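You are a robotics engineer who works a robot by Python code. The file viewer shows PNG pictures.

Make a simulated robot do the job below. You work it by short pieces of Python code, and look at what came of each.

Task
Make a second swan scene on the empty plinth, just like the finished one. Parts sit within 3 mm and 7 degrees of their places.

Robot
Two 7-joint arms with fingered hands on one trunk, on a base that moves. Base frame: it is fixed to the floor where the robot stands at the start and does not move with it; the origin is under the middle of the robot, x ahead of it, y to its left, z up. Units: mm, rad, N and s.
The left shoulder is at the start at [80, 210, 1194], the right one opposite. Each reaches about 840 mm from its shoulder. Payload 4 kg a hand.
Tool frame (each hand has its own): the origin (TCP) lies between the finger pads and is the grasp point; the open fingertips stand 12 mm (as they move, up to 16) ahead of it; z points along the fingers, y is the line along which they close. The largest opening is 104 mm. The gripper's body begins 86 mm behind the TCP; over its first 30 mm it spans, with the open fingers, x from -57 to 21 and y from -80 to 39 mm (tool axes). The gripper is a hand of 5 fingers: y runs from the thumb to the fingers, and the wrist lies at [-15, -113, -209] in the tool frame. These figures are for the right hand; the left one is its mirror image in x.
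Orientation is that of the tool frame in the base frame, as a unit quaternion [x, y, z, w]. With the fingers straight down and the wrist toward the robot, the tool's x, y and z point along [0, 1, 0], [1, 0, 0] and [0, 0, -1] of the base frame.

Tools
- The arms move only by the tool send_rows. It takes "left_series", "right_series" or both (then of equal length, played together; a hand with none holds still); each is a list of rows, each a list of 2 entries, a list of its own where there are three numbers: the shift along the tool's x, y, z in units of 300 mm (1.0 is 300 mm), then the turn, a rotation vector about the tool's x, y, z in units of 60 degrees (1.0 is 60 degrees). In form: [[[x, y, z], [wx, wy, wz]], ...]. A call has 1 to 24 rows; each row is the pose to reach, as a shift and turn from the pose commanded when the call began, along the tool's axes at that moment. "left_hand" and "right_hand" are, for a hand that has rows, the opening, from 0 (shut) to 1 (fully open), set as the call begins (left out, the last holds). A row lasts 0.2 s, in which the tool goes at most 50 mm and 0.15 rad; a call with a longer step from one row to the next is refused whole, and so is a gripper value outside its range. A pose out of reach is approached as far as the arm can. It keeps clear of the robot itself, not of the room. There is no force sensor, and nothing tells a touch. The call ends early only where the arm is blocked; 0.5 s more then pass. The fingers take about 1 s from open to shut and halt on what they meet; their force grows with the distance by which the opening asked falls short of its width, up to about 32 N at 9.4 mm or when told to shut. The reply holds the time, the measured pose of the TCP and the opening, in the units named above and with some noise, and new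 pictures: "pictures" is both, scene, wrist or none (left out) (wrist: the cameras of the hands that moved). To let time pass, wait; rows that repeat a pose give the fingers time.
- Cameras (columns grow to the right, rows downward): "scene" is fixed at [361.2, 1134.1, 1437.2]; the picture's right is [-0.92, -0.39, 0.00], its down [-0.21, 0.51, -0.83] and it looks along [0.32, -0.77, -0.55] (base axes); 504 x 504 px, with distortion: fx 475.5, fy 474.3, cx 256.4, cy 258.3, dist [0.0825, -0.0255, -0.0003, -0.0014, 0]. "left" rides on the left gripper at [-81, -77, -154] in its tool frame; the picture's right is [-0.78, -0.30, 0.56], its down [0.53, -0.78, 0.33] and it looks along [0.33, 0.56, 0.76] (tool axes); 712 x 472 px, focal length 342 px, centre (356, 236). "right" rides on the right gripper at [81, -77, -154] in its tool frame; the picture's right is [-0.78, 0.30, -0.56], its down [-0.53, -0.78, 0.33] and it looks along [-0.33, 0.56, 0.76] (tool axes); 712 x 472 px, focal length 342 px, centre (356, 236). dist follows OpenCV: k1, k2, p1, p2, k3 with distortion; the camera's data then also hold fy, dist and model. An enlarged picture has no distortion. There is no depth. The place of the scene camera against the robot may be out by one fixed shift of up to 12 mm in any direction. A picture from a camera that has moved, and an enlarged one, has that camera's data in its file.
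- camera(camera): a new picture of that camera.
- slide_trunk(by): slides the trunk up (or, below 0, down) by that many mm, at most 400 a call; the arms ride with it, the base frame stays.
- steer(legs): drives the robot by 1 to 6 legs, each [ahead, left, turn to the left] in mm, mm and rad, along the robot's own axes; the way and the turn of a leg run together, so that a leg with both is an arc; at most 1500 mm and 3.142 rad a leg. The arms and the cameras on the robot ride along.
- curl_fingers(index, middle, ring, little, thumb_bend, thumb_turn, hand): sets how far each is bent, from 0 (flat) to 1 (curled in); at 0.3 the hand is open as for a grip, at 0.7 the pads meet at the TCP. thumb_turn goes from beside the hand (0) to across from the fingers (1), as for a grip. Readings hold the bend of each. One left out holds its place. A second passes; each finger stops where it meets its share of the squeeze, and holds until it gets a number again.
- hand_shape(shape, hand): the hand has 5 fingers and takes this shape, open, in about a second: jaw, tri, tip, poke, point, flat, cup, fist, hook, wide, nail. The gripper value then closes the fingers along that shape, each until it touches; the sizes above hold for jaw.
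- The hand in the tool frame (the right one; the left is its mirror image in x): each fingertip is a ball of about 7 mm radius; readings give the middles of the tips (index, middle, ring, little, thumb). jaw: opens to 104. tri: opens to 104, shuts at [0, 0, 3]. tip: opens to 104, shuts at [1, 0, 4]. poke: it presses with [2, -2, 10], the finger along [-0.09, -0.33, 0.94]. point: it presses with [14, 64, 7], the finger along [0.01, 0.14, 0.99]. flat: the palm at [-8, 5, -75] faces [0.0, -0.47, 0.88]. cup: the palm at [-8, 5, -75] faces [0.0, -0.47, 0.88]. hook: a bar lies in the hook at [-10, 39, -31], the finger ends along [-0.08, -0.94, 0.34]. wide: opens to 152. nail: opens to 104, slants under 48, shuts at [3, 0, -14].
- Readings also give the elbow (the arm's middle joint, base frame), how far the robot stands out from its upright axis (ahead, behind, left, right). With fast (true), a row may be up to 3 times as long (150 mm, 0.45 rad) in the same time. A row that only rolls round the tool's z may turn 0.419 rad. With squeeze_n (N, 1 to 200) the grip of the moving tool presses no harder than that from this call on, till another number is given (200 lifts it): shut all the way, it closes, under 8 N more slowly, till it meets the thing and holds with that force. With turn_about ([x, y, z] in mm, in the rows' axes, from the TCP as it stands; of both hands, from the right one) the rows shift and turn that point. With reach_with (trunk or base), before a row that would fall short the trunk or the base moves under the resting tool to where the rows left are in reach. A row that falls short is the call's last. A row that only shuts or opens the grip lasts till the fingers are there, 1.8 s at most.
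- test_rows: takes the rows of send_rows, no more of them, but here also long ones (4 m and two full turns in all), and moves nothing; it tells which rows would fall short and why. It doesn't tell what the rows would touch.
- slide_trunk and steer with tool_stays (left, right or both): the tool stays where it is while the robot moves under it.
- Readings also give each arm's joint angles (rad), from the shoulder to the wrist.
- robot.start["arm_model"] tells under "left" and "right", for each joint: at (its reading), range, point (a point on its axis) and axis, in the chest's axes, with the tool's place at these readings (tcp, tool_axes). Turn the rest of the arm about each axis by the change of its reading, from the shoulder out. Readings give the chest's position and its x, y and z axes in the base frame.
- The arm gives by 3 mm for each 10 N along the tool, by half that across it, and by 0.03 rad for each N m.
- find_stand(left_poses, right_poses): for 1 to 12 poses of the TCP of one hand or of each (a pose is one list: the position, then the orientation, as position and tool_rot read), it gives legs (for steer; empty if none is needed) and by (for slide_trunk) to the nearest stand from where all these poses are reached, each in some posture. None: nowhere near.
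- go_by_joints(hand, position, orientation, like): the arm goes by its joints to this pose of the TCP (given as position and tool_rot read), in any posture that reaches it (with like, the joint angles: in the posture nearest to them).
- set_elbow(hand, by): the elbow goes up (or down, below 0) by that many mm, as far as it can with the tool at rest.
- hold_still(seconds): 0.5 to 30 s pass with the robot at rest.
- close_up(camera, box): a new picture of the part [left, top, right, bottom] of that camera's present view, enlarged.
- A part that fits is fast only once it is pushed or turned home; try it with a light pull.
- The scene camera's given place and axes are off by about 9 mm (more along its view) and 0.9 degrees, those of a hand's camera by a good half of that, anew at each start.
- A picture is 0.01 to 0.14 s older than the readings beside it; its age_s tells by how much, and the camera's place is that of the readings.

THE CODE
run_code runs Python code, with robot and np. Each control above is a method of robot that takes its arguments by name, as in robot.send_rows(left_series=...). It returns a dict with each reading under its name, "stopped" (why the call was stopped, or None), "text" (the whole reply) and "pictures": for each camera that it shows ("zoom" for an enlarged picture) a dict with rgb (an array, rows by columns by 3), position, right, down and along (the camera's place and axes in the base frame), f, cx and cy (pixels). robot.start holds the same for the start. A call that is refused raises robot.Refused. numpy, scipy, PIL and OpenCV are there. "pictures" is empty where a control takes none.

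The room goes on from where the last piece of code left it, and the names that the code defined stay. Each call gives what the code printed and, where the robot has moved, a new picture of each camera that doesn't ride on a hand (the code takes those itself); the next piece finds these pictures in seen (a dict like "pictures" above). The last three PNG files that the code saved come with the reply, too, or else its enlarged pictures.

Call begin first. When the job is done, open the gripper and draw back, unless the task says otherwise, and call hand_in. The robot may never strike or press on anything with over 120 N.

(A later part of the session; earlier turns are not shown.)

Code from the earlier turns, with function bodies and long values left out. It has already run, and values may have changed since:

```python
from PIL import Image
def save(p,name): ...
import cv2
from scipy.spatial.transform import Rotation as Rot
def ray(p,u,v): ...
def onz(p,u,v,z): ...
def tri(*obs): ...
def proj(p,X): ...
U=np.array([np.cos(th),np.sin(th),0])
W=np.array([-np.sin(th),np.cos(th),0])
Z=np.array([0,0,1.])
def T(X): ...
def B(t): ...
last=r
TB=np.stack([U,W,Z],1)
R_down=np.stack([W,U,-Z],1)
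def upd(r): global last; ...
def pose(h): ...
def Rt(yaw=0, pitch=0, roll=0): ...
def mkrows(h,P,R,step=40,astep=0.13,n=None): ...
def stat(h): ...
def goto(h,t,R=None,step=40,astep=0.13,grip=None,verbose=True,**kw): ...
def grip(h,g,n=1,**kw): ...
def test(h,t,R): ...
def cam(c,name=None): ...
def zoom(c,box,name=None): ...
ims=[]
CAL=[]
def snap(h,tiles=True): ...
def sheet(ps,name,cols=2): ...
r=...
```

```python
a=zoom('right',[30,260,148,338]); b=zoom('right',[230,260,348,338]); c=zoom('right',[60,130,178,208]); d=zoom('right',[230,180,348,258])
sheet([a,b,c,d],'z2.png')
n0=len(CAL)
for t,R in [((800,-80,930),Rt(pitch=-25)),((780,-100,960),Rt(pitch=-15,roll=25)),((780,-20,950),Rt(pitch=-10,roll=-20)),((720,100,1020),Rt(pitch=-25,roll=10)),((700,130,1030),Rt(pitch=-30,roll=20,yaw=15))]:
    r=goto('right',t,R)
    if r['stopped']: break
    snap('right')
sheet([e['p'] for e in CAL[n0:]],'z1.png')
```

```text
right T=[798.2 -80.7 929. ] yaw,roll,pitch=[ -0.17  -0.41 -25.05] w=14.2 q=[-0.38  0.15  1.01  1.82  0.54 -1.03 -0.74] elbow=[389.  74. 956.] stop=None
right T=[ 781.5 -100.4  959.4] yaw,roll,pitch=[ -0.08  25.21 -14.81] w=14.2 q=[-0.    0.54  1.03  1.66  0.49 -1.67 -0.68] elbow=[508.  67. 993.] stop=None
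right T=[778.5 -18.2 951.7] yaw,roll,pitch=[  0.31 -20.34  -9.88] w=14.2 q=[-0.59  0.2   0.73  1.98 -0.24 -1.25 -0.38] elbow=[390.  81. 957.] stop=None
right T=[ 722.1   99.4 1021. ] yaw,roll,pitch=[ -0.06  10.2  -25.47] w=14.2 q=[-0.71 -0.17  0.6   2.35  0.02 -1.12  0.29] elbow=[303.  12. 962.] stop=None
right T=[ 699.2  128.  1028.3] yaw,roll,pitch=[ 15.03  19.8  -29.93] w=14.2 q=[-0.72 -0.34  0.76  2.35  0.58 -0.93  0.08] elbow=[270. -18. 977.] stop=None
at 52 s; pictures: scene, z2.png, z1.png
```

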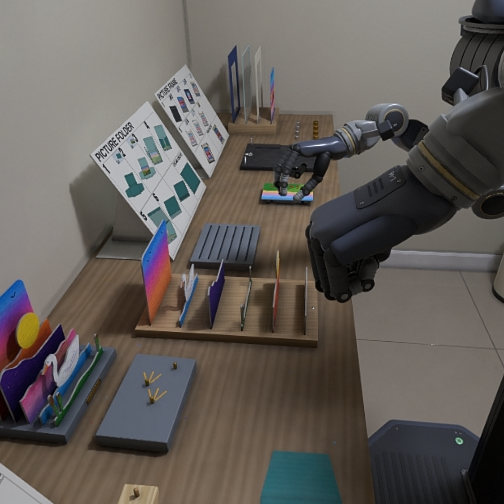

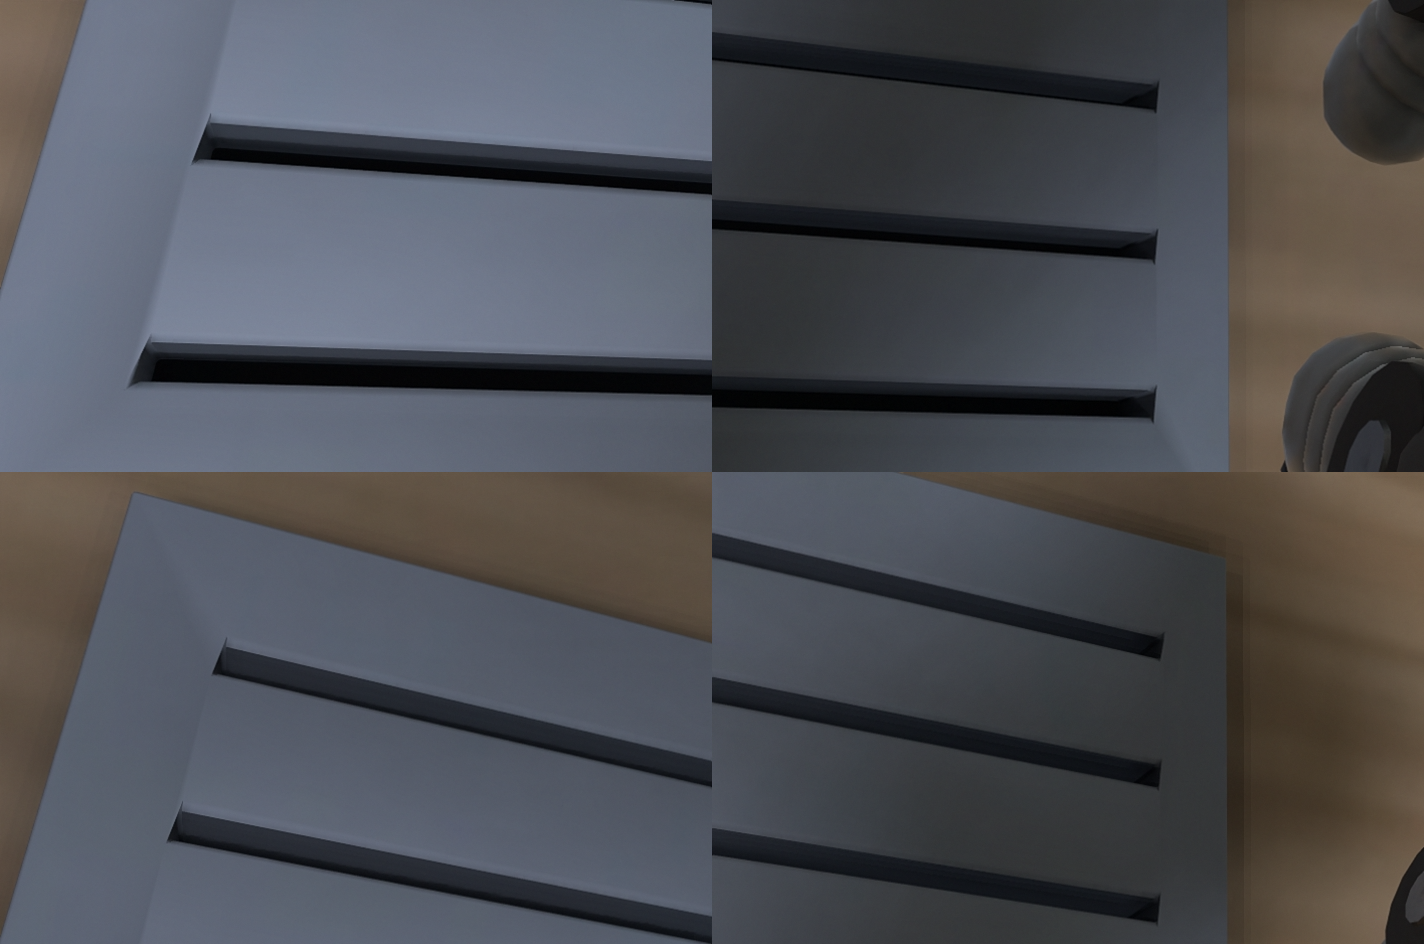

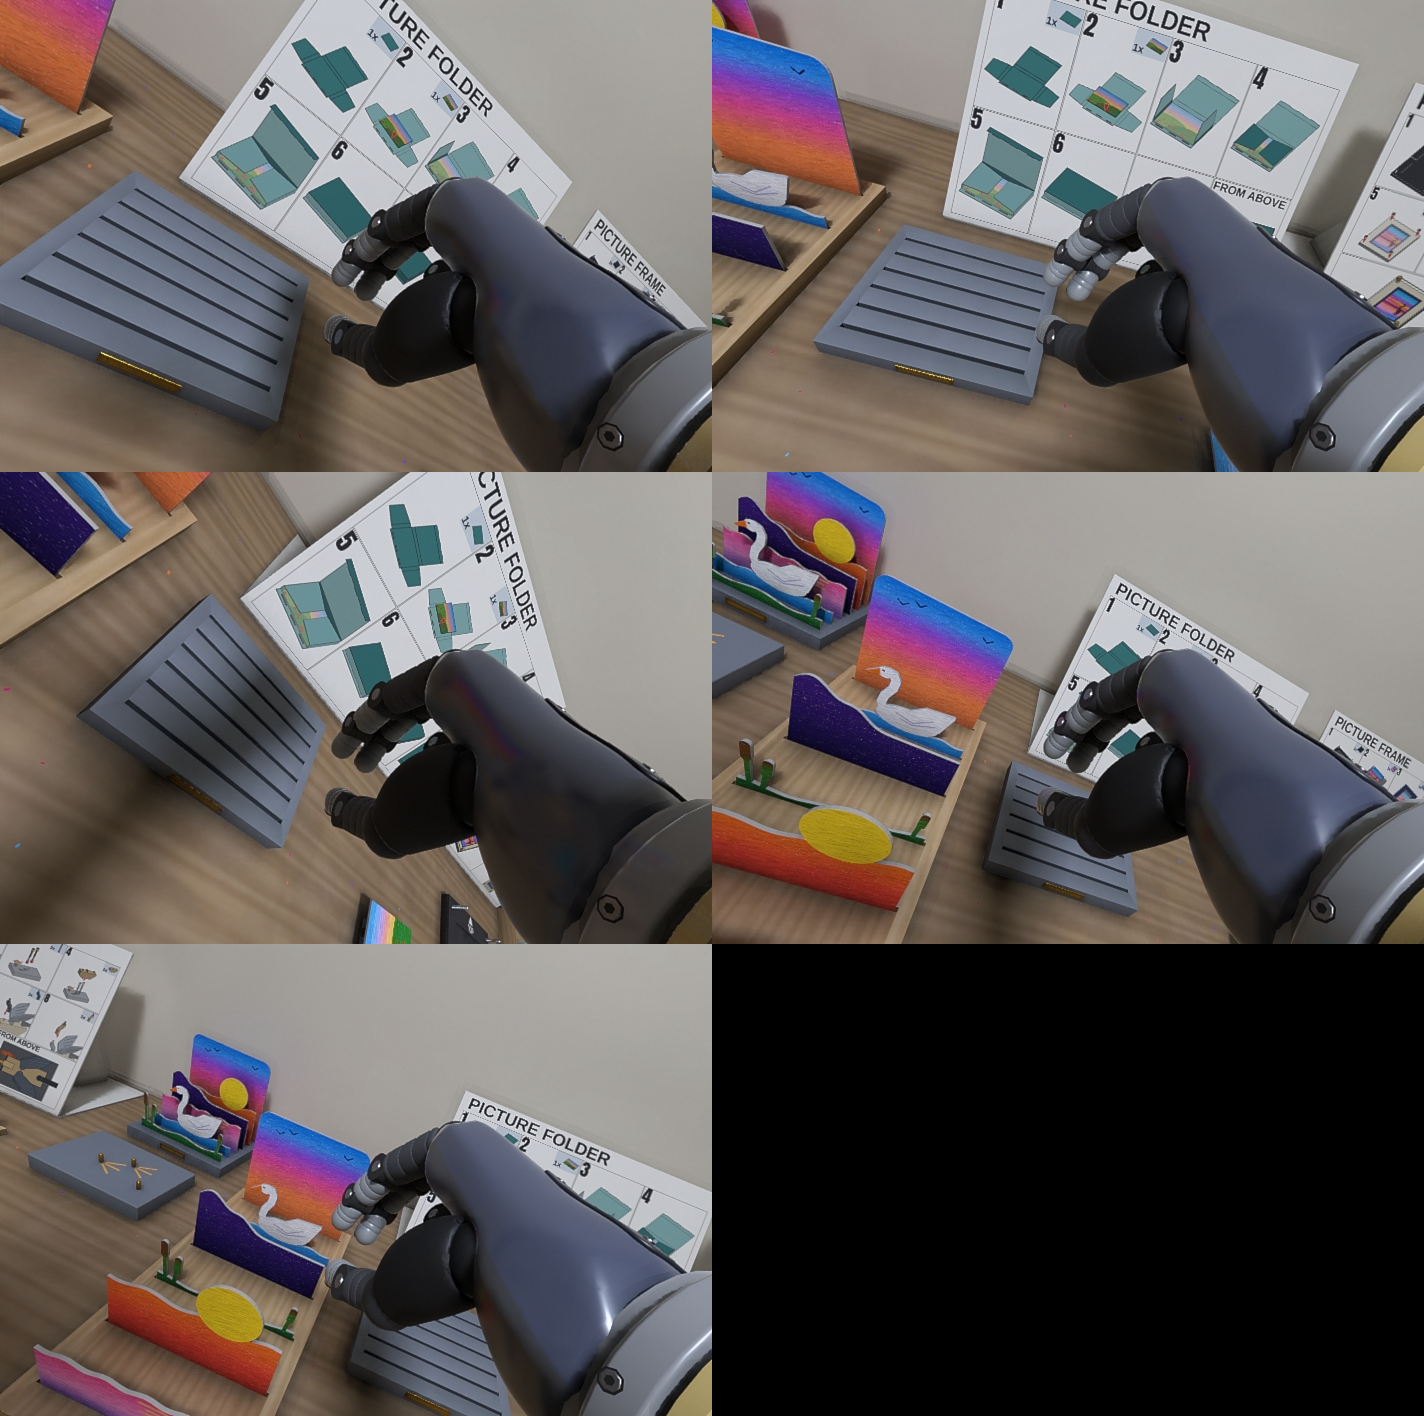

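```python
goto('right',(760,-230,1030),Rt())
n0=len(CAL)
for t,R in [((760,400,1080),Rt()),((780,250,1050),Rt()),((780,130,1020),Rt(yaw=-25)),((760,100,1000),Rt(pitch=-20,roll=-15)),((800,60,960),Rt(roll=-25,yaw=-20)),((740,180,1020),Rt(pitch=-25,yaw=10))]:
    r=goto('left',t,R)
    if r['stopped']: break
    snap('left')
sheet([e['p'] for e in CAL[n0:]],'z1.png')
```

```text
right T=[ 760.2 -231.4 1029.1] yaw,roll,pitch=[0.09 0.09 0.07] w=14.2 q=[ 0.37  0.9   0.67  1.52  0.   -1.87 -0.94] elbow=[ 572.  -20. 1054.] stop=None
left T=[ 666.8  562.1 1136. ] yaw,roll,pitch=[ 0.41 -0.07  0.09] w=96.2 q=[-1.86 -1.17  2.34  2.19  1.18 -1.88  0.51] elbow=[ 420.  731. 1123.] stop=None
left T=[ 666.4  559.9 1133.7] yaw,roll,pitch=[-0.07 -0.05 -0.32] w=96.2 q=[-1.86 -1.16  2.33  2.2   1.18 -1.87  0.51] elbow=[ 419.  733. 1118.] stop=None
left T=[ 668.7  552.5 1130.3] yaw,roll,pitch=[-0.65 -0.5  -0.09] w=96.2 q=[-1.86 -1.16  2.3   2.21  1.18 -1.85  0.53] elbow=[ 419.  731. 1123.] stop=None
left T=[ 670.1  541.6 1126.1] yaw,roll,pitch=[-0.59 -0.83 -1.19] w=96.2 q=[-1.86 -1.16  2.26  2.23  1.16 -1.82  0.57] elbow=[ 421.  733. 1121.] stop=None
left T=[ 671.9  536.3 1121.3] yaw,roll,pitch=[-0.66 -1.31 -1.12] w=96.2 q=[-1.86 -1.15  2.23  2.24  1.15 -1.8   0.59] elbow=[ 418.  728. 1125.] stop=None
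left T=[ 671.6  529.1 1118.5] yaw,roll,pitch=[-0.51 -1.2  -2.04] w=96.2 q=[-1.86 -1.16  2.2   2.27  1.13 -1.77  0.62] elbow=[ 420.  731. 1124.] stop=None
at 62 s; pictures: scene, z1.png
```

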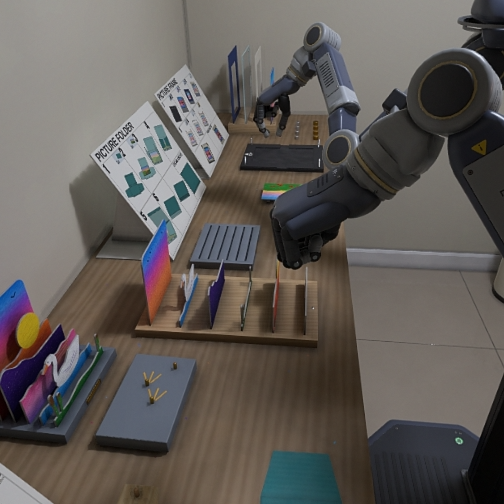

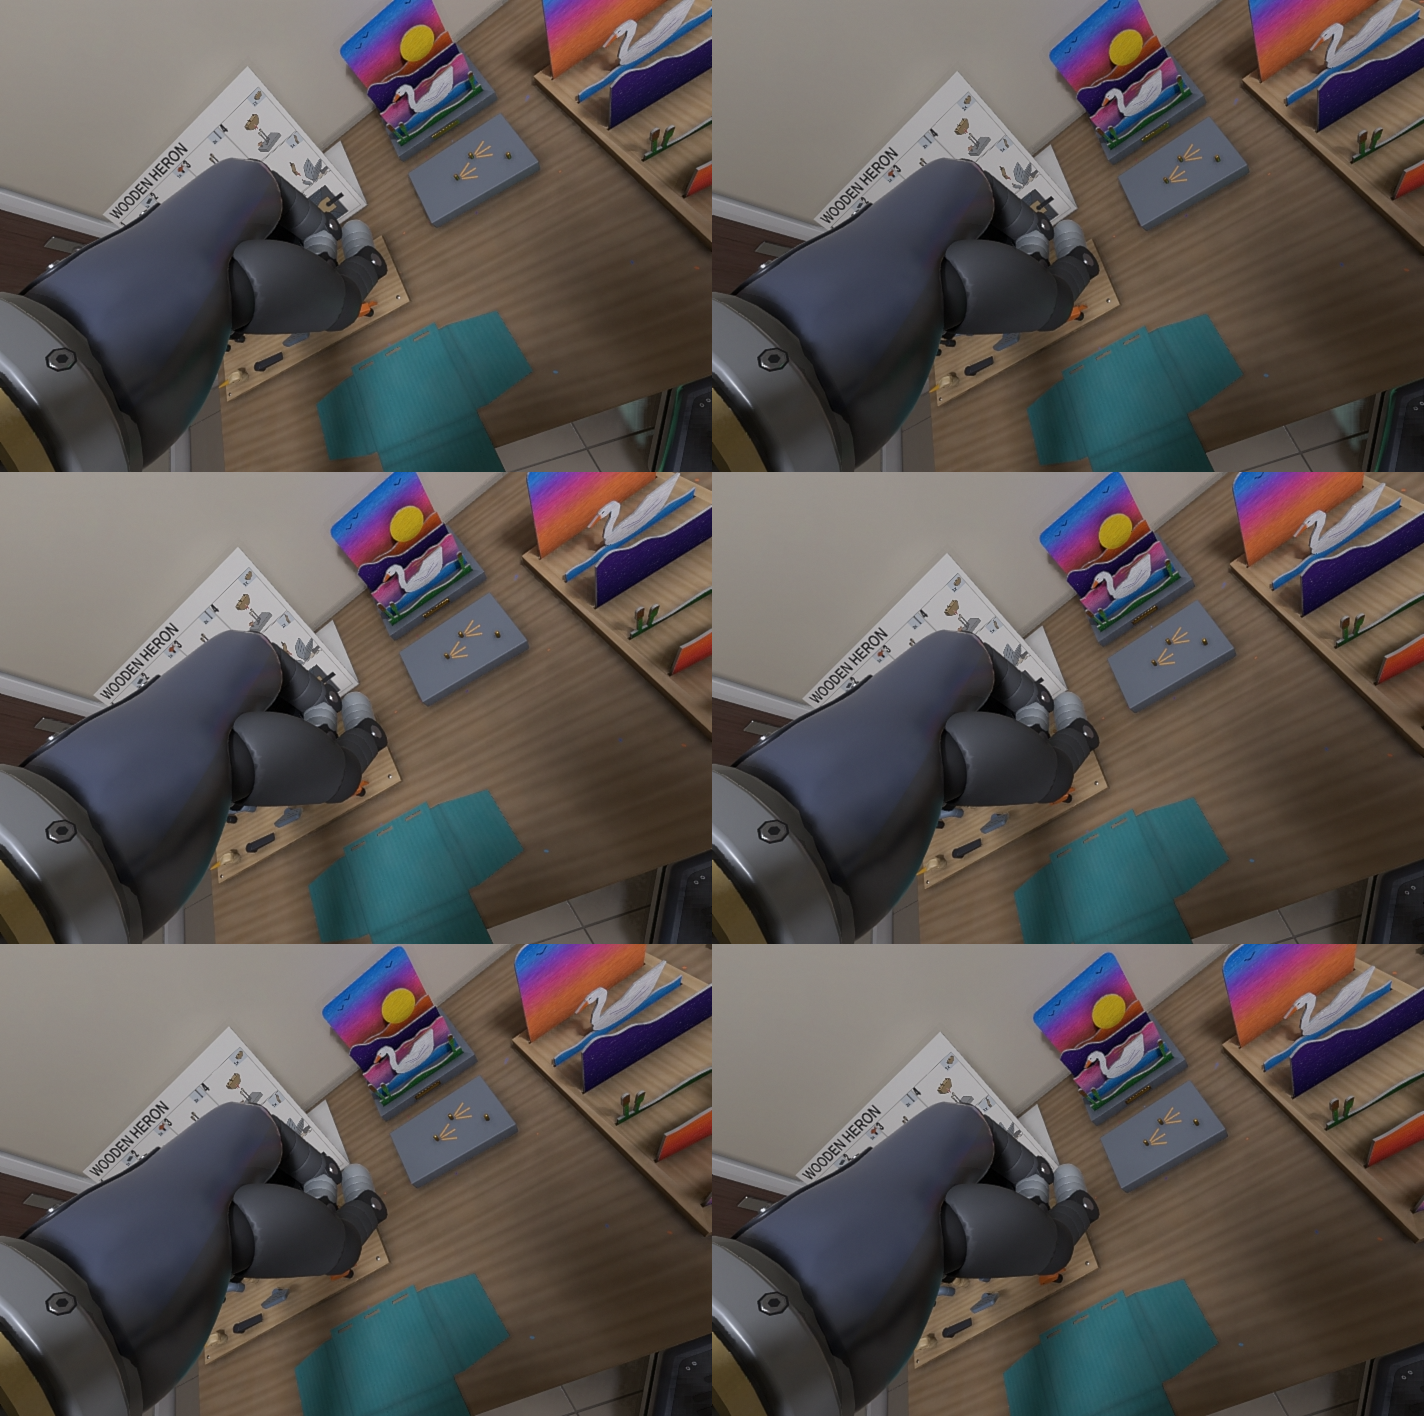

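```python
CAL=CAL[:n0]+[CAL[-1]]
q=Rot.from_matrix(Rt(pitch=-10)).as_quat()
try:
    r=upd(robot.go_by_joints(hand='left',position=list(B((720,480,1130))),orientation=list(q),like=[-0.3,0.7,0.7,1.8,-0.3,-1.7,-0.4]))
    print(r['text'])
except robot.Refused as e: print(e)
print(stat('left'))
```

```text
it found no way there; nothing moved
left T=[ 671.6  529.4 1118.4] yaw,roll,pitch=[-0.6  -1.35 -2.01] w=96.2 q=[-1.86 -1.16  2.2   2.27  1.13 -1.77  0.62] elbow=[ 418.  733. 1123.] stop=None
at 62 s; pictures: scene
```

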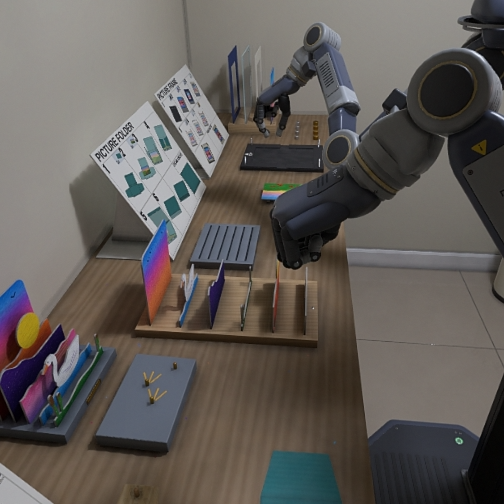

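```python
from scipy.optimize import least_squares
AM=robot.start['arm_model']
def fk(h,q):
    m=AM[h];R=np.eye(3);t=np.zeros(3);pts=[]
    for i in range(7):
        a=np.array(m['axis'][i]);a=a/np.linalg.norm(a);p=np.array(m['point'][i])
        pts.append(R@p+t)
        Ri=Rot.from_rotvec(a*(q[i]-m['at'][i])).as_matrix()
        t=R@(p-Ri@p)+t;R=R@Ri
    P=R@np.array(m['tcp'])+t;Rr=R@np.array(m['tool_axes']).T
    C=np.array(last['chest axes']).T;c=np.array(last['chest position'])
    return C@P+c,C@Rr,np.array(pts)@C.T+c
for h in ['left','right']:
    P,R,pts=fk(h,last[h+'_joint angles']);print(T(P),T(pose(h)[0]));print(T(pts))
def ik(h,t,R,q0,wq=0.5):
    rg=np.array(AM[h]['range'])
    def f(q):
        P,Rr,_=fk(h,q);return np.r_[P-B(t),200*Rot.from_matrix(R.T@Rr).as_rotvec(),wq*(q-np.array(q0))]
    s=least_squares(f,np.clip(q0,rg[:,0]+.03,rg[:,1]-.03),bounds=(rg[:,0]+.02,rg[:,1]-.02))
    return s.x,np.linalg.norm(s.fun[:6]),T(fk(h,s.x)[2][3])
for t,R in [((720,480,1130),Rt(pitch=-10)),((760,400,1080),Rt()),((780,130,1020),Rt(yaw=-25)),((800,160,1000),Rt(roll=-25,yaw=-20))]:
    print(ik('left',t,R,[-0.3,0.7,0.7,1.8,-0.3,-1.7,-0.4]))
    print(ik('left',t,R,last['left_joint angles']))
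```

```text
[ 669.42   527.109 1120.974] [ 671.619  529.369 1118.4  ]
[[ 358.906  464.809 1325.529]
 [ 358.845  464.913 1255.529]
 [ 381.431  544.319 1219.709]
 [ 417.204  729.493 1125.141]
 [ 449.15   661.861 1188.623]
 [ 548.142  547.231 1325.349]
 [ 592.311  545.714 1271.117]]
[ 757.929 -232.312 1031.32 ] [ 759.692 -229.856 1030.8  ]
[[ 361.945   44.803 1324.829]
 [ 361.885   44.96  1254.829]
 [ 427.475   20.496 1198.226]
 [ 575.737  -21.35  1054.045]
 [ 587.847  -90.452 1122.63 ]
 [ 644.193 -247.123 1240.442]
 [ 686.416 -247.157 1184.586]]
(array([-0.668,  1.028,  0.874,  2.246, -0.586, -1.987, -0.776]), np.float64(0.00393708157044477), array([ 546.983,  299.48 , 1089.182]))
(array([-1.847, -1.132,  2.012,  2.314,  0.908, -1.479,  0.71 ]), np.float64(27.594774475860152), array([ 412.751,  728.266, 1120.811]))
(array([-0.609,  0.77 ,  0.517,  1.987, -0.439, -1.956, -0.226]), np.float64(0.0007298592120475231), array([ 515.067,  345.994, 1027.746]))
(array([-1.847, -1.132,  1.687,  2.233,  0.811, -1.171,  0.838]), np.float64(81.36695864989728), array([ 411.727,  731.285, 1126.456]))
(array([-0.961,  0.828,  0.391,  1.437, -0.372, -1.549,  0.028]), np.float64(0.0013102469384625639), array([ 473.221,  290.816, 1038.645]))
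(array([-1.096,  0.884,  0.613,  1.437, -0.501, -1.5  , -0.078]), np.float64(0.005727859925809192), array([ 451.314,  263.506, 1052.271]))
(array([-0.892,  0.756,  0.687,  1.493, -0.008, -1.478, -0.009]), np.float64(0.0008587286860404453), array([ 472.163,  306.726, 1026.258]))
(array([-0.96 ,  0.8  ,  0.805,  1.494, -0.072, -1.475, -0.073]), np.float64(0.005593345773769577), array([ 466.128,  289.47 , 1036.123]))
at 62 s; pictures: none, as the robot has not moved
```

```python
def gbj(h,t,R,like=None):
    try:
        kw={} if like is None else {'like':[float(x) for x in like]}
        r=upd(robot.go_by_joints(hand=h,position=[float(x) for x in B(t)],orientation=[float(x) for x in Rot.from_matrix(R).as_quat()],**kw))
        print(stat(h)); return True
    except robot.Refused as e: print(e); return False
for t,R in [((790,560,1080),Rt(pitch=-40)),((780,500,1070),Rt(pitch=-30))]:
    q,e,el=ik('left',t,R,[-0.3,0.3,0.7,2.1,0,-1.0,-0.4]);print(q,e,el)
    q0=np.array(last['left_joint angles'])
    print(np.array([np.r_[T(fk('left',q0+(q-q0)*s)[0]),T(fk('left',q0+(q-q0)*s)[2][3])] for s in np.linspace(0,1,6)]).round())
```

```text
[-0.223  0.191  0.757  2.141  0.542 -1.105 -0.537] 0.001885608363056281 [397.655 442.864 958.167]
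[[ 669.  527. 1121.  417.  729. 1125.]
 [ 643.  560. 1033.  329.  693. 1062.]
 [ 631.  549.  971.  277.  619. 1011.]
 [ 658.  522.  952.  275.  535.  975.]
 [ 722.  518.  988.  321.  468.  957.]
 [ 790.  560. 1080.  398.  443.  958.]]
[-0.386  0.243  0.658  2.216  0.191 -1.287 -0.295] 0.0005934332119895134 [407.007 433.119 960.423]
[[ 669.  527. 1121.  417.  729. 1125.]
 [ 642.  558. 1027.  336.  692. 1060.]
 [ 625.  540.  961.  288.  620. 1008.]
 [ 647.  500.  940.  287.  536.  973.]
 [ 708.  478.  976.  331.  467.  956.]
 [ 780.  500. 1070.  407.  433.  960.]]
at 62 s; pictures: none, as the robot has not moved
```

```python
for t,R in [((790,560,1080),Rt(pitch=-40)),((800,560,1000),Rt(pitch=-35)),((780,560,960),Rt(pitch=-30))]:
    q,e,el=ik('left',t,R,[-0.3,0.3,0.7,2.1,0,-1.0,-0.4]);print(q,e,el)
    if gbj('left',t,R,q): break
```

```text
[-0.223  0.191  0.757  2.141  0.542 -1.105 -0.537] 0.001885608363056281 [397.655 442.864 958.167]
it found no way there; nothing moved
[-0.268  0.059  0.733  1.987  0.562 -0.909 -0.564] 0.0023086253601506622 [358.142 451.788 955.133]
left T=[800.2 560.1 999.9] yaw,roll,pitch=[  0.24  -0.24 -35.02] w=96.2 q=[-1.42 -0.75  1.37  2.    0.23 -0.57  0.54] elbow=[ 309.  671. 1036.] stop=None
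at 64 s; pictures: scene
```

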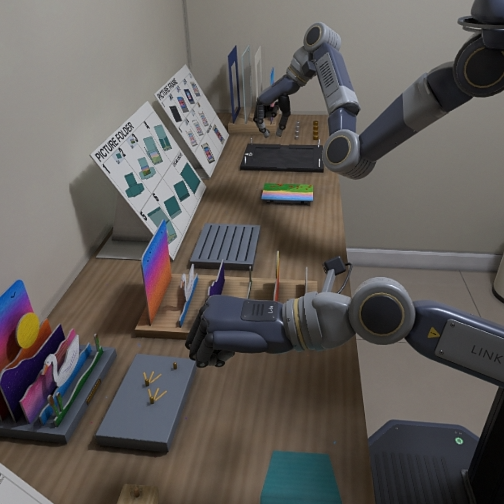

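```python
e=snap('left'); save(e['p'],'left.png')
r=upd(robot.set_elbow(hand='left',by=-90)); print(r['text'][-300:]); print(stat('left'))
```

```text
0.935]
right_elbow: [554.6, 151.0, 1055.4]
trunk travel left (down, up): [-629.0, 211.0]
robot x, y, heading: [191.1, 329.6, 0.302]
stands out: [536.0, 270.0, 364.0, 554.0]
chest position: [196.1, 327.3, 1254.8]
chest axes: [[0.9541, 0.2993, -0.002], [-0.2993, 0.9541, 0.0004], [0.0021, 0.0002, 1.0]]
left T=[800.1 560.1 999.7] yaw,roll,pitch=[  0.06   0.01 -34.88] w=96.2 q=[-1.54 -0.09  1.93  2.    0.55 -0.84 -0.42] elbow=[337. 487. 956.] stop=None
at 67 s; pictures: scene, left.png
```

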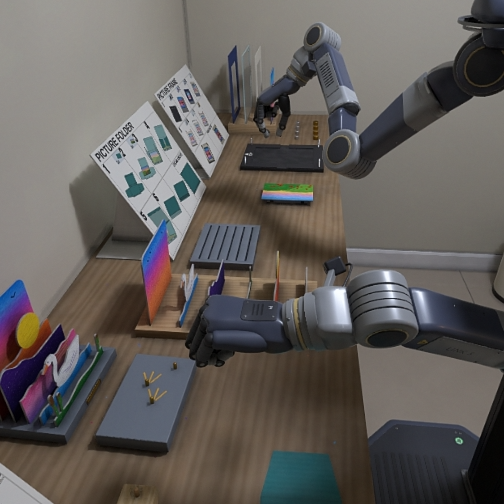

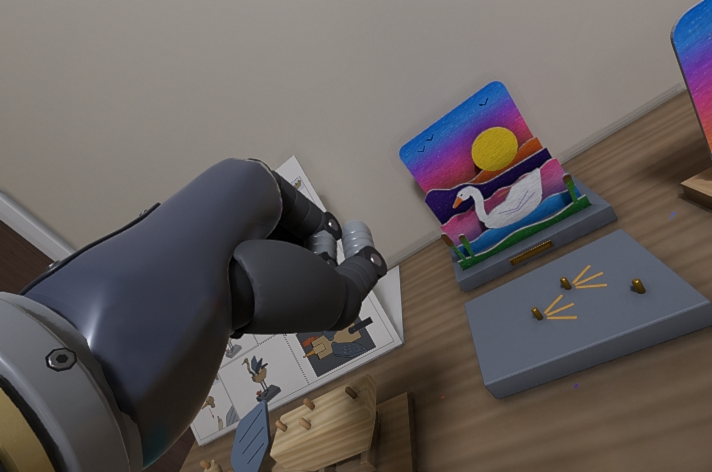

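```python
FZ=zoom('left',[385,70,635,300],'z1.png')
t,R=(800,520,1060),Rt(pitch=-25)
q,e,el=ik('left',t,R,[-0.4,0.4,0.7,2.1,0,-1.3,-0.4]);print(q,e,el)
gbj('left',t,R,q)
```

```text
[-0.367  0.408  0.736  2.096  0.158 -1.404 -0.423] 0.0005051921100208212 [453.294 415.02  973.931]
left T=[ 799.1  519.1 1059. ] yaw,roll,pitch=[ -0.12   0.26 -24.97] w=96.2 q=[-0.8   0.84  1.37  2.11 -0.06 -1.43 -0.92] elbow=[ 501.  296. 1051.] stop=None
at 69 s; pictures: scene, z1.png
```

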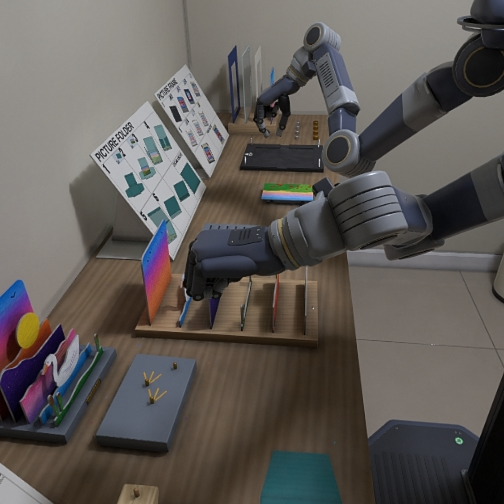

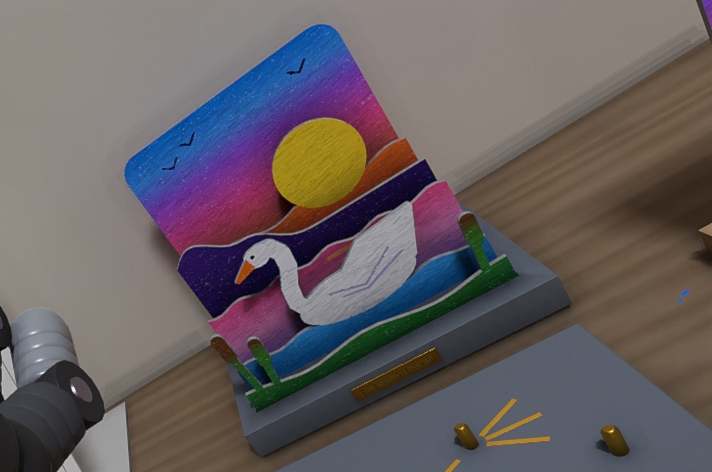

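```python
def go(h,t,R=None,tol=8,**kw):
    r=goto(h,t,R,**kw)
    err=np.linalg.norm(T(pose(h)[0])-np.array(t))
    if r['stopped'] or err>tol:
        print(r['text']); raise RuntimeError('fell short %.1f'%err)
    return r
n0=len(CAL)
for t,R in [((760,400,1060),Rt(pitch=-10)),((780,250,1040),Rt()),((780,130,1020),Rt(yaw=-25)),((760,100,1000),Rt(pitch=-20,roll=-15)),((800,90,990),Rt(roll=-25,yaw=-20)),((740,180,1020),Rt(pitch=-25,yaw=10))]:
    go('left',t,R)
    snap('left')
sheet([e['p'] for e in CAL[n0:]],'z1.png')
```

```text
left T=[ 761.7  399.  1063.1] yaw,roll,pitch=[  0.3   -0.25 -10.31] w=96.2 q=[-1.16  0.95  1.19  2.13 -0.65 -1.5  -0.58] elbow=[ 437.  239. 1074.] stop=None
left T=[ 779.4  253.  1037.8] yaw,roll,pitch=[-0.33  0.14  0.39] w=96.2 q=[-1.32  1.07  1.1   1.71 -0.98 -1.42 -0.14] elbow=[ 408.  210. 1098.] stop=None
left T=[ 780.9  128.9 1021. ] yaw,roll,pitch=[-25.03   0.17  -0.15] w=96.2 q=[-1.33  1.09  1.05  1.45 -0.79 -1.34 -0.3 ] elbow=[ 408.  212. 1105.] stop=None
left T=[759.7  99.9 998.5] yaw,roll,pitch=[  0.21 -15.04 -19.85] w=96.2 q=[-1.71  0.85  1.18  1.58 -1.06 -0.87  0.6 ] elbow=[ 313.  251. 1048.] stop=None
left T=[801.2  89.5 990.8] yaw,roll,pitch=[-20.14 -24.93   0.05] w=96.2 q=[-1.21  1.05  1.16  1.34 -0.39 -1.26 -0.18] elbow=[ 437.  223. 1098.] stop=None
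left T=[ 740.1  180.3 1020.7] yaw,roll,pitch=[ 10.21   0.03 -24.87] w=96.2 q=[-1.72  0.7   0.98  1.69 -1.32 -1.17  0.7 ] elbow=[ 316.  287. 1016.] stop=None
at 82 s; pictures: scene, z1.png
```

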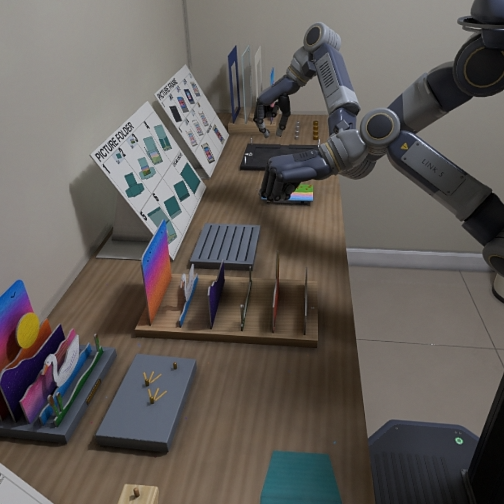

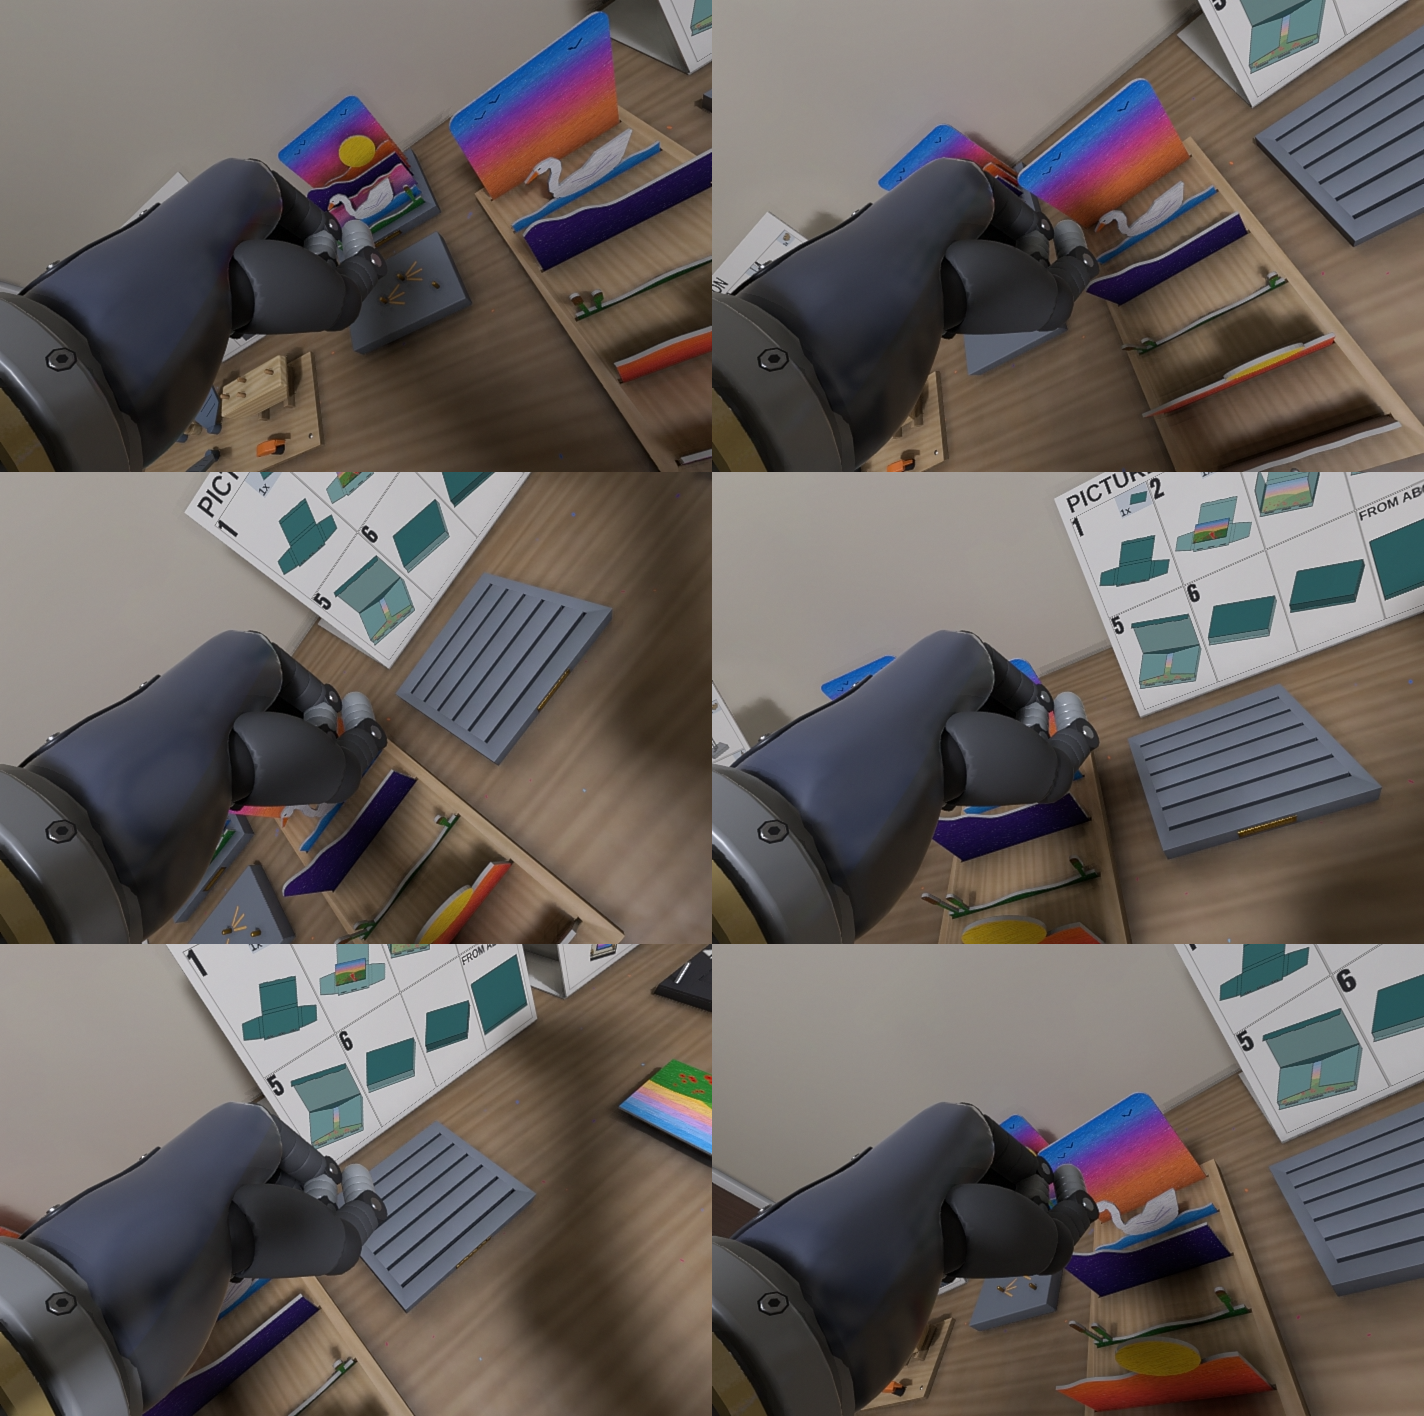

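```python
import time
sift=cv2.SIFT_create(contrastThreshold=0.02)
HM={'right':np.array([[320,240],[420,170],[470,170],[720,310],[720,480],[500,480],[470,380],[370,395],[318,345]]),
    'left':np.array([[-5,285],[150,190],[230,150],[280,155],[380,215],[395,275],[355,335],[235,345],[215,420],[140,480],[-5,480]])}
def feats(e):
    pts=[];des=[];wt=[]
    p0=e['p']
    for p in (e['z'] if e['z'] else [p0]):
        g=cv2.cvtColor(p['rgb'].astype(np.uint8),cv2.COLOR_RGB2GRAY)
        k,d=sift.detectAndCompute(g,None)
        if d is None: continue
        xy=np.array([kk.pt for kk in k])-0.25
        n=(xy-[p['cx'],p['cy']])/p['f']
        full=n*p0['f']+[p0['cx'],p0['cy']]
        ok=np.array([cv2.pointPolygonTest(HM[e['h']].astype(np.float32),(float(a),float(b)),False)<0 for a,b in full])&(np.array([kk.size for kk in k])<14)
        pts.append(n[ok]);des.append(d[ok])
    d=np.vstack(des);d=np.sqrt(d/(d.sum(1,keepdims=True)+1e-6))
    return np.vstack(pts),d.astype(np.float32)
def camRT(p):
    R=np.stack([p['right'],p['down'],p['along']],1); u,s,vt=np.linalg.svd(R); return u@vt,np.array(p['position'],float)
t0=time.time()
print([(z['f'],z['cx'],z['cy']) for z in CAL[0]['z']])
for e in CAL:
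    e['n'],e['d']=feats(e); e['R'],e['t']=camRT(e['p'])
print([len(e['n']) for e in CAL],time.time()-t0)
bf=cv2.BFMatcher()
M=[]
for i in range(len(CAL)):
    for j in range(i+1,len(CAL)):
        a,b=CAL[i],CAL[j]
        ms=bf.knnMatch(a['d'],b['d'],k=2)
        g=np.array([(m.queryIdx,m.trainIdx) for m,n in ms if m.distance<0.75*n.distance]).reshape(-1,2)
        if len(g)==0: continue
        da=np.c_[a['n'][g[:,0]],np.ones(len(g))]@a['R'].T; db=np.c_[b['n'][g[:,1]],np.ones(len(g))]@b['R'].T
        nn=np.cross(da,db);nn/=np.linalg.norm(nn,axis=1,keepdims=True)
        dist=np.abs(nn@(b['t']-a['t']))
        for k in np.where(dist<14)[0]: M.append((i,g[k,0],j,g[k,1]))
print(len(M),time.time()-t0)
```

```text
[(684.1, 712.0, 472.0), (684.1, 0.0, 472.0), (684.1, 712.0, 0.0)]
[1008, 1093, 910, 862, 1085, 1110, 956, 1392, 817, 1281, 1549, 999, 771, 817, 845, 643, 747, 767, 753] 8.922560453414917
8785 14.432898759841919
at 82 s; pictures: none, as the robot has not moved
```

```python
for e in CAL:
    if e['z']: e['n']=e['n']+0.5/684.1
par={}
def find(x):
    while par.setdefault(x,x)!=x:
        par[x]=par[par[x]];x=par[x]
    return x
for i,a,j,b in M: par[find((i,a))]=find((j,b))
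from collections import defaultdict
tr=defaultdict(list)
for k in list(par): tr[find(k)].append(k)
tracks=[v for v in tr.values() if len(v)>=3 and len(set(i for i,_ in v))==len(v)]
print(len(tracks))
def build(tracks):
    oi=np.array([i for v in tracks for i,a in v]);ot=np.array([k for k,v in enumerate(tracks) for _ in v]);on=np.array([CAL[i]['n'][a] for v in tracks for i,a in v])
    return oi,ot,on
Rn=np.array([e['R'] for e in CAL]);tn=np.array([e['t'] for e in CAL]);hid=np.array([e['h']=='left' for e in CAL]).astype(int)
def resid(x,oi,ot,on,perview=None):
    he=x[:14].reshape(2,7)
    dR=Rot.from_rotvec(he[hid,:3]/1000).as_matrix();R=Rn@dR;t=tn+np.einsum('nij,nj->ni',Rn,he[hid,3:6])
    if perview is not None:
        R=R@Rot.from_rotvec(perview[:,:3]/1000).as_matrix();t=t+perview[:,3:]
    fs=1+he[hid,6]/1000
    d=np.einsum('nij,nj->ni',R[oi],np.c_[on/fs[oi,None],np.ones(len(on))]);d/=np.linalg.norm(d,axis=1,keepdims=True)
    Mx=np.eye(3)-d[:,:,None]*d[:,None,:];o=t[oi]
    A=np.zeros((ot.max()+1,3,3));b=np.zeros((ot.max()+1,3));np.add.at(A,ot,Mx);np.add.at(b,ot,np.einsum('nij,nj->ni',Mx,o))
    X=np.linalg.solve(A+1e-9*np.eye(3),b[:,:,None])[:,:,0]
    c=np.einsum('nji,nj->ni',R[oi],X[ot]-o)
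    return (c[:,:2]/c[:,2:]*fs[oi,None]-on)*684,X
x=np.zeros(14)
for thr in [25,6,3,2]:
    oi,ot,on=build(tracks)
    rr,X=resid(x,oi,ot,on);mx=np.zeros(len(tracks));np.maximum.at(mx,ot,np.linalg.norm(rr,axis=1))
    tk=[v for v,m in zip(tracks,mx) if m<thr];oi,ot,on=build(tk)
    s=least_squares(lambda x:resid(x,oi,ot,on)[0].ravel(),x,loss='soft_l1',f_scale=0.7);x=s.x
    print(thr,len(tk),np.sqrt(np.mean(s.fun**2)),x.reshape(2,7))
rr,X=resid(x,oi,ot,on)
for i in range(len(CAL)): print(i,CAL[i]['h'],(oi==i).sum(),rr[oi==i].mean(0),rr[oi==i].std(0))
```

```text
542
25 453 2.005408879802436 [[-2.644 -1.1   -6.664  2.765 -4.815 -4.016 -1.716]
 [-9.861  4.599 -3.531 -3.396  1.729 -2.272 -3.034]]
6 426 1.2902822508386733 [[-3.017 -1.51  -6.734  2.895 -4.884 -3.594 -2.876]
 [-9.936  4.816 -3.524 -3.411  1.745 -1.758 -4.125]]
3 323 1.104258494427734 [[ -4.686  -2.426  -7.356   3.26   -5.732  -4.069  -2.437]
 [-10.903   4.103  -3.798  -3.328   1.48   -0.523  -8.012]]
2 146 0.7816710990479138 [[ -3.656  -3.621  -9.512   3.423  -5.705  -3.061  -5.283]
 [-10.652   2.844  -5.254  -3.204   2.093   1.315 -12.817]]
0 right 25 [ 0.024 -0.03 ] [0.481 0.651]
1 right 48 [ 0.465 -0.513] [0.624 0.76 ]
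2 right 26 [ 0.213 -1.148] [1.017 0.554]
3 right 35 [-0.285  0.721] [0.837 0.517]
4 right 41 [-0.095  0.083] [0.582 0.671]
5 right 25 [-0.221  0.266] [0.31  0.512]
6 right 18 [0.863 0.44 ] [0.628 0.575]
7 right 55 [-0.204 -0.052] [0.553 0.852]
8 right 21 [-0.581 -0.404] [0.461 0.886]
9 right 23 [0.461 0.324] [0.685 0.471]
10 right 8 [-1.04   0.761] [0.725 0.416]
11 left 14 [-0.181 -0.275] [0.556 0.532]
12 left 9 [-0.084 -0.055] [0.738 0.544]
13 left 15 [1.072 0.558] [0.441 0.557]
14 left 14 [-0.276  0.96 ] [0.699 0.887]
15 left 26 [-0.27  -0.462] [0.665 0.486]
16 left 42 [-0.111  0.506] [0.55  0.612]
17 left 27 [ 0.277 -0.099] [0.455 0.421]
18 left 22 [-0.176 -0.889] [0.533 0.441]
at 82 s; pictures: none, as the robot has not moved
```

```python
N=len(CAL)
def full(y,oi,ot,on):
    pv=y[14:].reshape(N,6)
    return np.r_[resid(y[:14],oi,ot,on,pv)[0].ravel()/0.4,(pv/np.array([1.5,1.5,1.5,.7,.7,.7])).ravel(),y[[6,13]]/5]
y=np.r_[[-3,-1.5,-6.7,2.9,-4.9,-3.6,0,-9.9,4.8,-3.5,-3.4,1.7,-1.8,0],np.zeros(6*N)]
t0=time.time()
for thr in [7,2,1.2]:
    oi,ot,on=build(tracks)
    rr,X=resid(y[:14],oi,ot,on,y[14:].reshape(N,6));mx=np.zeros(len(tracks));np.maximum.at(mx,ot,np.linalg.norm(rr,axis=1))
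    tk=[v for v,m in zip(tracks,mx) if m<thr];oi,ot,on=build(tk)
    s=least_squares(full,y,args=(oi,ot,on),loss='soft_l1',f_scale=1.5,max_nfev=12);y=s.x
    rr,X=resid(y[:14],oi,ot,on,y[14:].reshape(N,6))
    print(thr,len(tk),rr.std(),y[:14].reshape(2,7),time.time()-t0)
print(y[14:].reshape(N,6).round(2))
```

```text
7 431 0.5034630693869184 [[ 0.697 -1.93  -7.61   2.959 -2.157 -4.19  -0.891]
 [-9.428  4.503 -2.547 -2.271  2.502 -4.536  0.641]] 2.7411930561065674
2 406 0.31767286724332305 [[ 0.922 -1.911 -7.424  3.055 -2.093 -4.269 -0.296]
 [-9.32   4.37  -2.426 -2.116  2.296 -4.552  0.893]] 4.694754123687744
1.2 379 0.25905003088780737 [[ 1.065 -1.635 -8.15   3.183 -1.872 -4.267 -0.355]
 [-9.595  4.888 -2.986 -1.956  2.23  -4.866  1.283]] 6.0158281326293945
[[-1.25  1.06  0.1  -0.35  0.78  0.26]
 [ 0.67 -0.25  0.62  0.25 -0.06  0.58]
 [ 1.52 -1.37  0.73  0.66  0.25  0.82]
 [ 0.57 -1.25  0.31 -0.27 -0.79 -0.27]
 [-0.36 -0.28  0.27 -0.06  0.73 -0.19]
 [-1.5   0.8  -0.3   0.27 -0.68 -0.63]
 [ 0.09  0.5   0.04 -0.07 -1.38  0.59]
 [ 0.59  0.47 -0.94  0.01  0.34  0.27]
 [ 0.69 -0.95 -0.64 -1.17  0.28 -0.29]
 [ 0.    1.98  0.    1.23 -0.05 -0.54]
 [-1.25 -0.51 -0.23 -0.84  0.07 -0.9 ]
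 [ 0.08  0.36 -0.26 -0.56 -0.37  0.82]
 [ 0.48  0.82  0.06  0.29 -0.48  0.05]
 [-0.54  0.8   0.06 -0.5  -0.52 -0.35]
 [-0.15 -0.49  0.07 -0.35  0.73  0.1 ]
 [ 0.86 -1.21 -0.24  0.33 -0.08  0.39]
 [-1.28  0.52 -0.26  0.79  0.75 -0.23]
 [-0.4   0.4   1.01 -0.36  0.21 -0.35]
 [ 0.89 -1.49 -0.35  0.89 -0.06 -0.03]]
at 82 s; pictures: none, as the robot has not moved
```

```python
HE={'right':y[0:7].copy(),'left':y[7:14].copy()};PV=y[14:].reshape(N,6).copy()
MAPX=T(X)
class Cam:
    def __init__(s,p,h=None,pv=None):
        R,t=camRT(p);f=p['f']
        if h in HE:
            he=HE[h];t=t+R@he[3:6];R=R@Rot.from_rotvec(he[:3]/1000).as_matrix();f=f*(1+he[6]/1000)
        if pv is not None:
            R=R@Rot.from_rotvec(pv[:3]/1000).as_matrix();t=t+pv[3:]
        s.R=TB.T@R;s.t=TB.T@t;s.f=f;s.c=np.array([p['cx']-.5,p['cy']-.5]);s.im=p['rgb'].astype(np.uint8);s.h=h
    def proj(s,X):
        c=(np.asarray(X,float)-s.t)@s.R;return c[...,:2]/c[...,2:]*s.f+s.c
    def ray(s,u,v):
        d=s.R@np.array([(u-s.c[0])/s.f,(v-s.c[1])/s.f,1]);return s.t,d/np.linalg.norm(d)
    def on(s,u,v,ax,val):
        o,d=s.ray(u,v);return o+d*(val-o[ax])/d[ax]
    def rect(s,O,ex,ey,nx,ny):
        g=np.array(O,float)+np.arange(nx)[None,:,None]*np.array(ex,float)+np.arange(ny)[:,None,None]*np.array(ey,float)
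        uv=s.proj(g).astype(np.float32);return cv2.remap(s.im,uv[...,0],uv[...,1],cv2.INTER_LINEAR)
def tri2(*obs):
    A=np.zeros((3,3));b=np.zeros(3);rs=[]
    for c,u,v in obs:
        o,d=c.ray(u,v);Mx=np.eye(3)-np.outer(d,d);A+=Mx;b+=Mx@o;rs.append((o,Mx))
    X=np.linalg.solve(A,b);return X,np.array([np.linalg.norm(Mx@(X-o)) for o,Mx in rs])
for i,e in enumerate(CAL):
    e['c']=Cam(e['p'],e['h'],PV[i]);e['cz']=[Cam(z,e['h'],PV[i]) for z in e['z']]
def rect_e(e,*a):
    im=e['c'].rect(*a)
    for c in e['cz']:
        i2=c.rect(*a);m=cv2.erode((i2.max(2)>0).astype(np.uint8),np.ones((3,3)))>0;im[m]=i2[m]
    return im
def grid(im,x0,dx,y0,dy,step=10,col=(255,255,0)):
    im=im.copy();ov=im.copy();H,Wd=im.shape[:2]
    for v in np.arange(np.ceil(min(x0,x0+dx*Wd)/step)*step,max(x0,x0+dx*Wd),step):
        px=int(round((v-x0)/dx));cv2.line(ov,(px,0),(px,H),col,1)
        if round(v/step)%2==0: cv2.putText(im,'%g'%v,(px+1,11),0,.38,col,1);cv2.putText(ov,'%g'%v,(px+1,11),0,.38,col,1)
    for v in np.arange(np.ceil(min(y0,y0+dy*H)/step)*step,max(y0,y0+dy*H),step):
        py=int(round((v-y0)/dy));cv2.line(ov,(0,py),(Wd,py),col,1)
        if round(v/step)%2==0: cv2.putText(im,'%g'%v,(1,py-2),0,.38,col,1);cv2.putText(ov,'%g'%v,(1,py-2),0,.38,col,1)
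    return cv2.addWeighted(im,.72,ov,.28,0)
ims=[grid(rect_e(CAL[i],(940,100,822),(0,-.3,0),(-.3,0,0),720,600),100,-.3,940,-.3) for i in [2,5,15,16]]
sheet(ims,'z1.png')
tz=MAPX[(np.abs(MAPX[:,2]-800)<10)];print(tz.round(1)[:30])
```

```text
[[ 832.2  374.8  800.5]
 [ 930.   110.7  801.1]
 [1161.    56.3  802.6]
 [1047.4   94.9  801.2]
 [ 978.9   54.1  808.9]
 [ 783.1   78.4  803.9]]
at 82 s; pictures: z1.png
```

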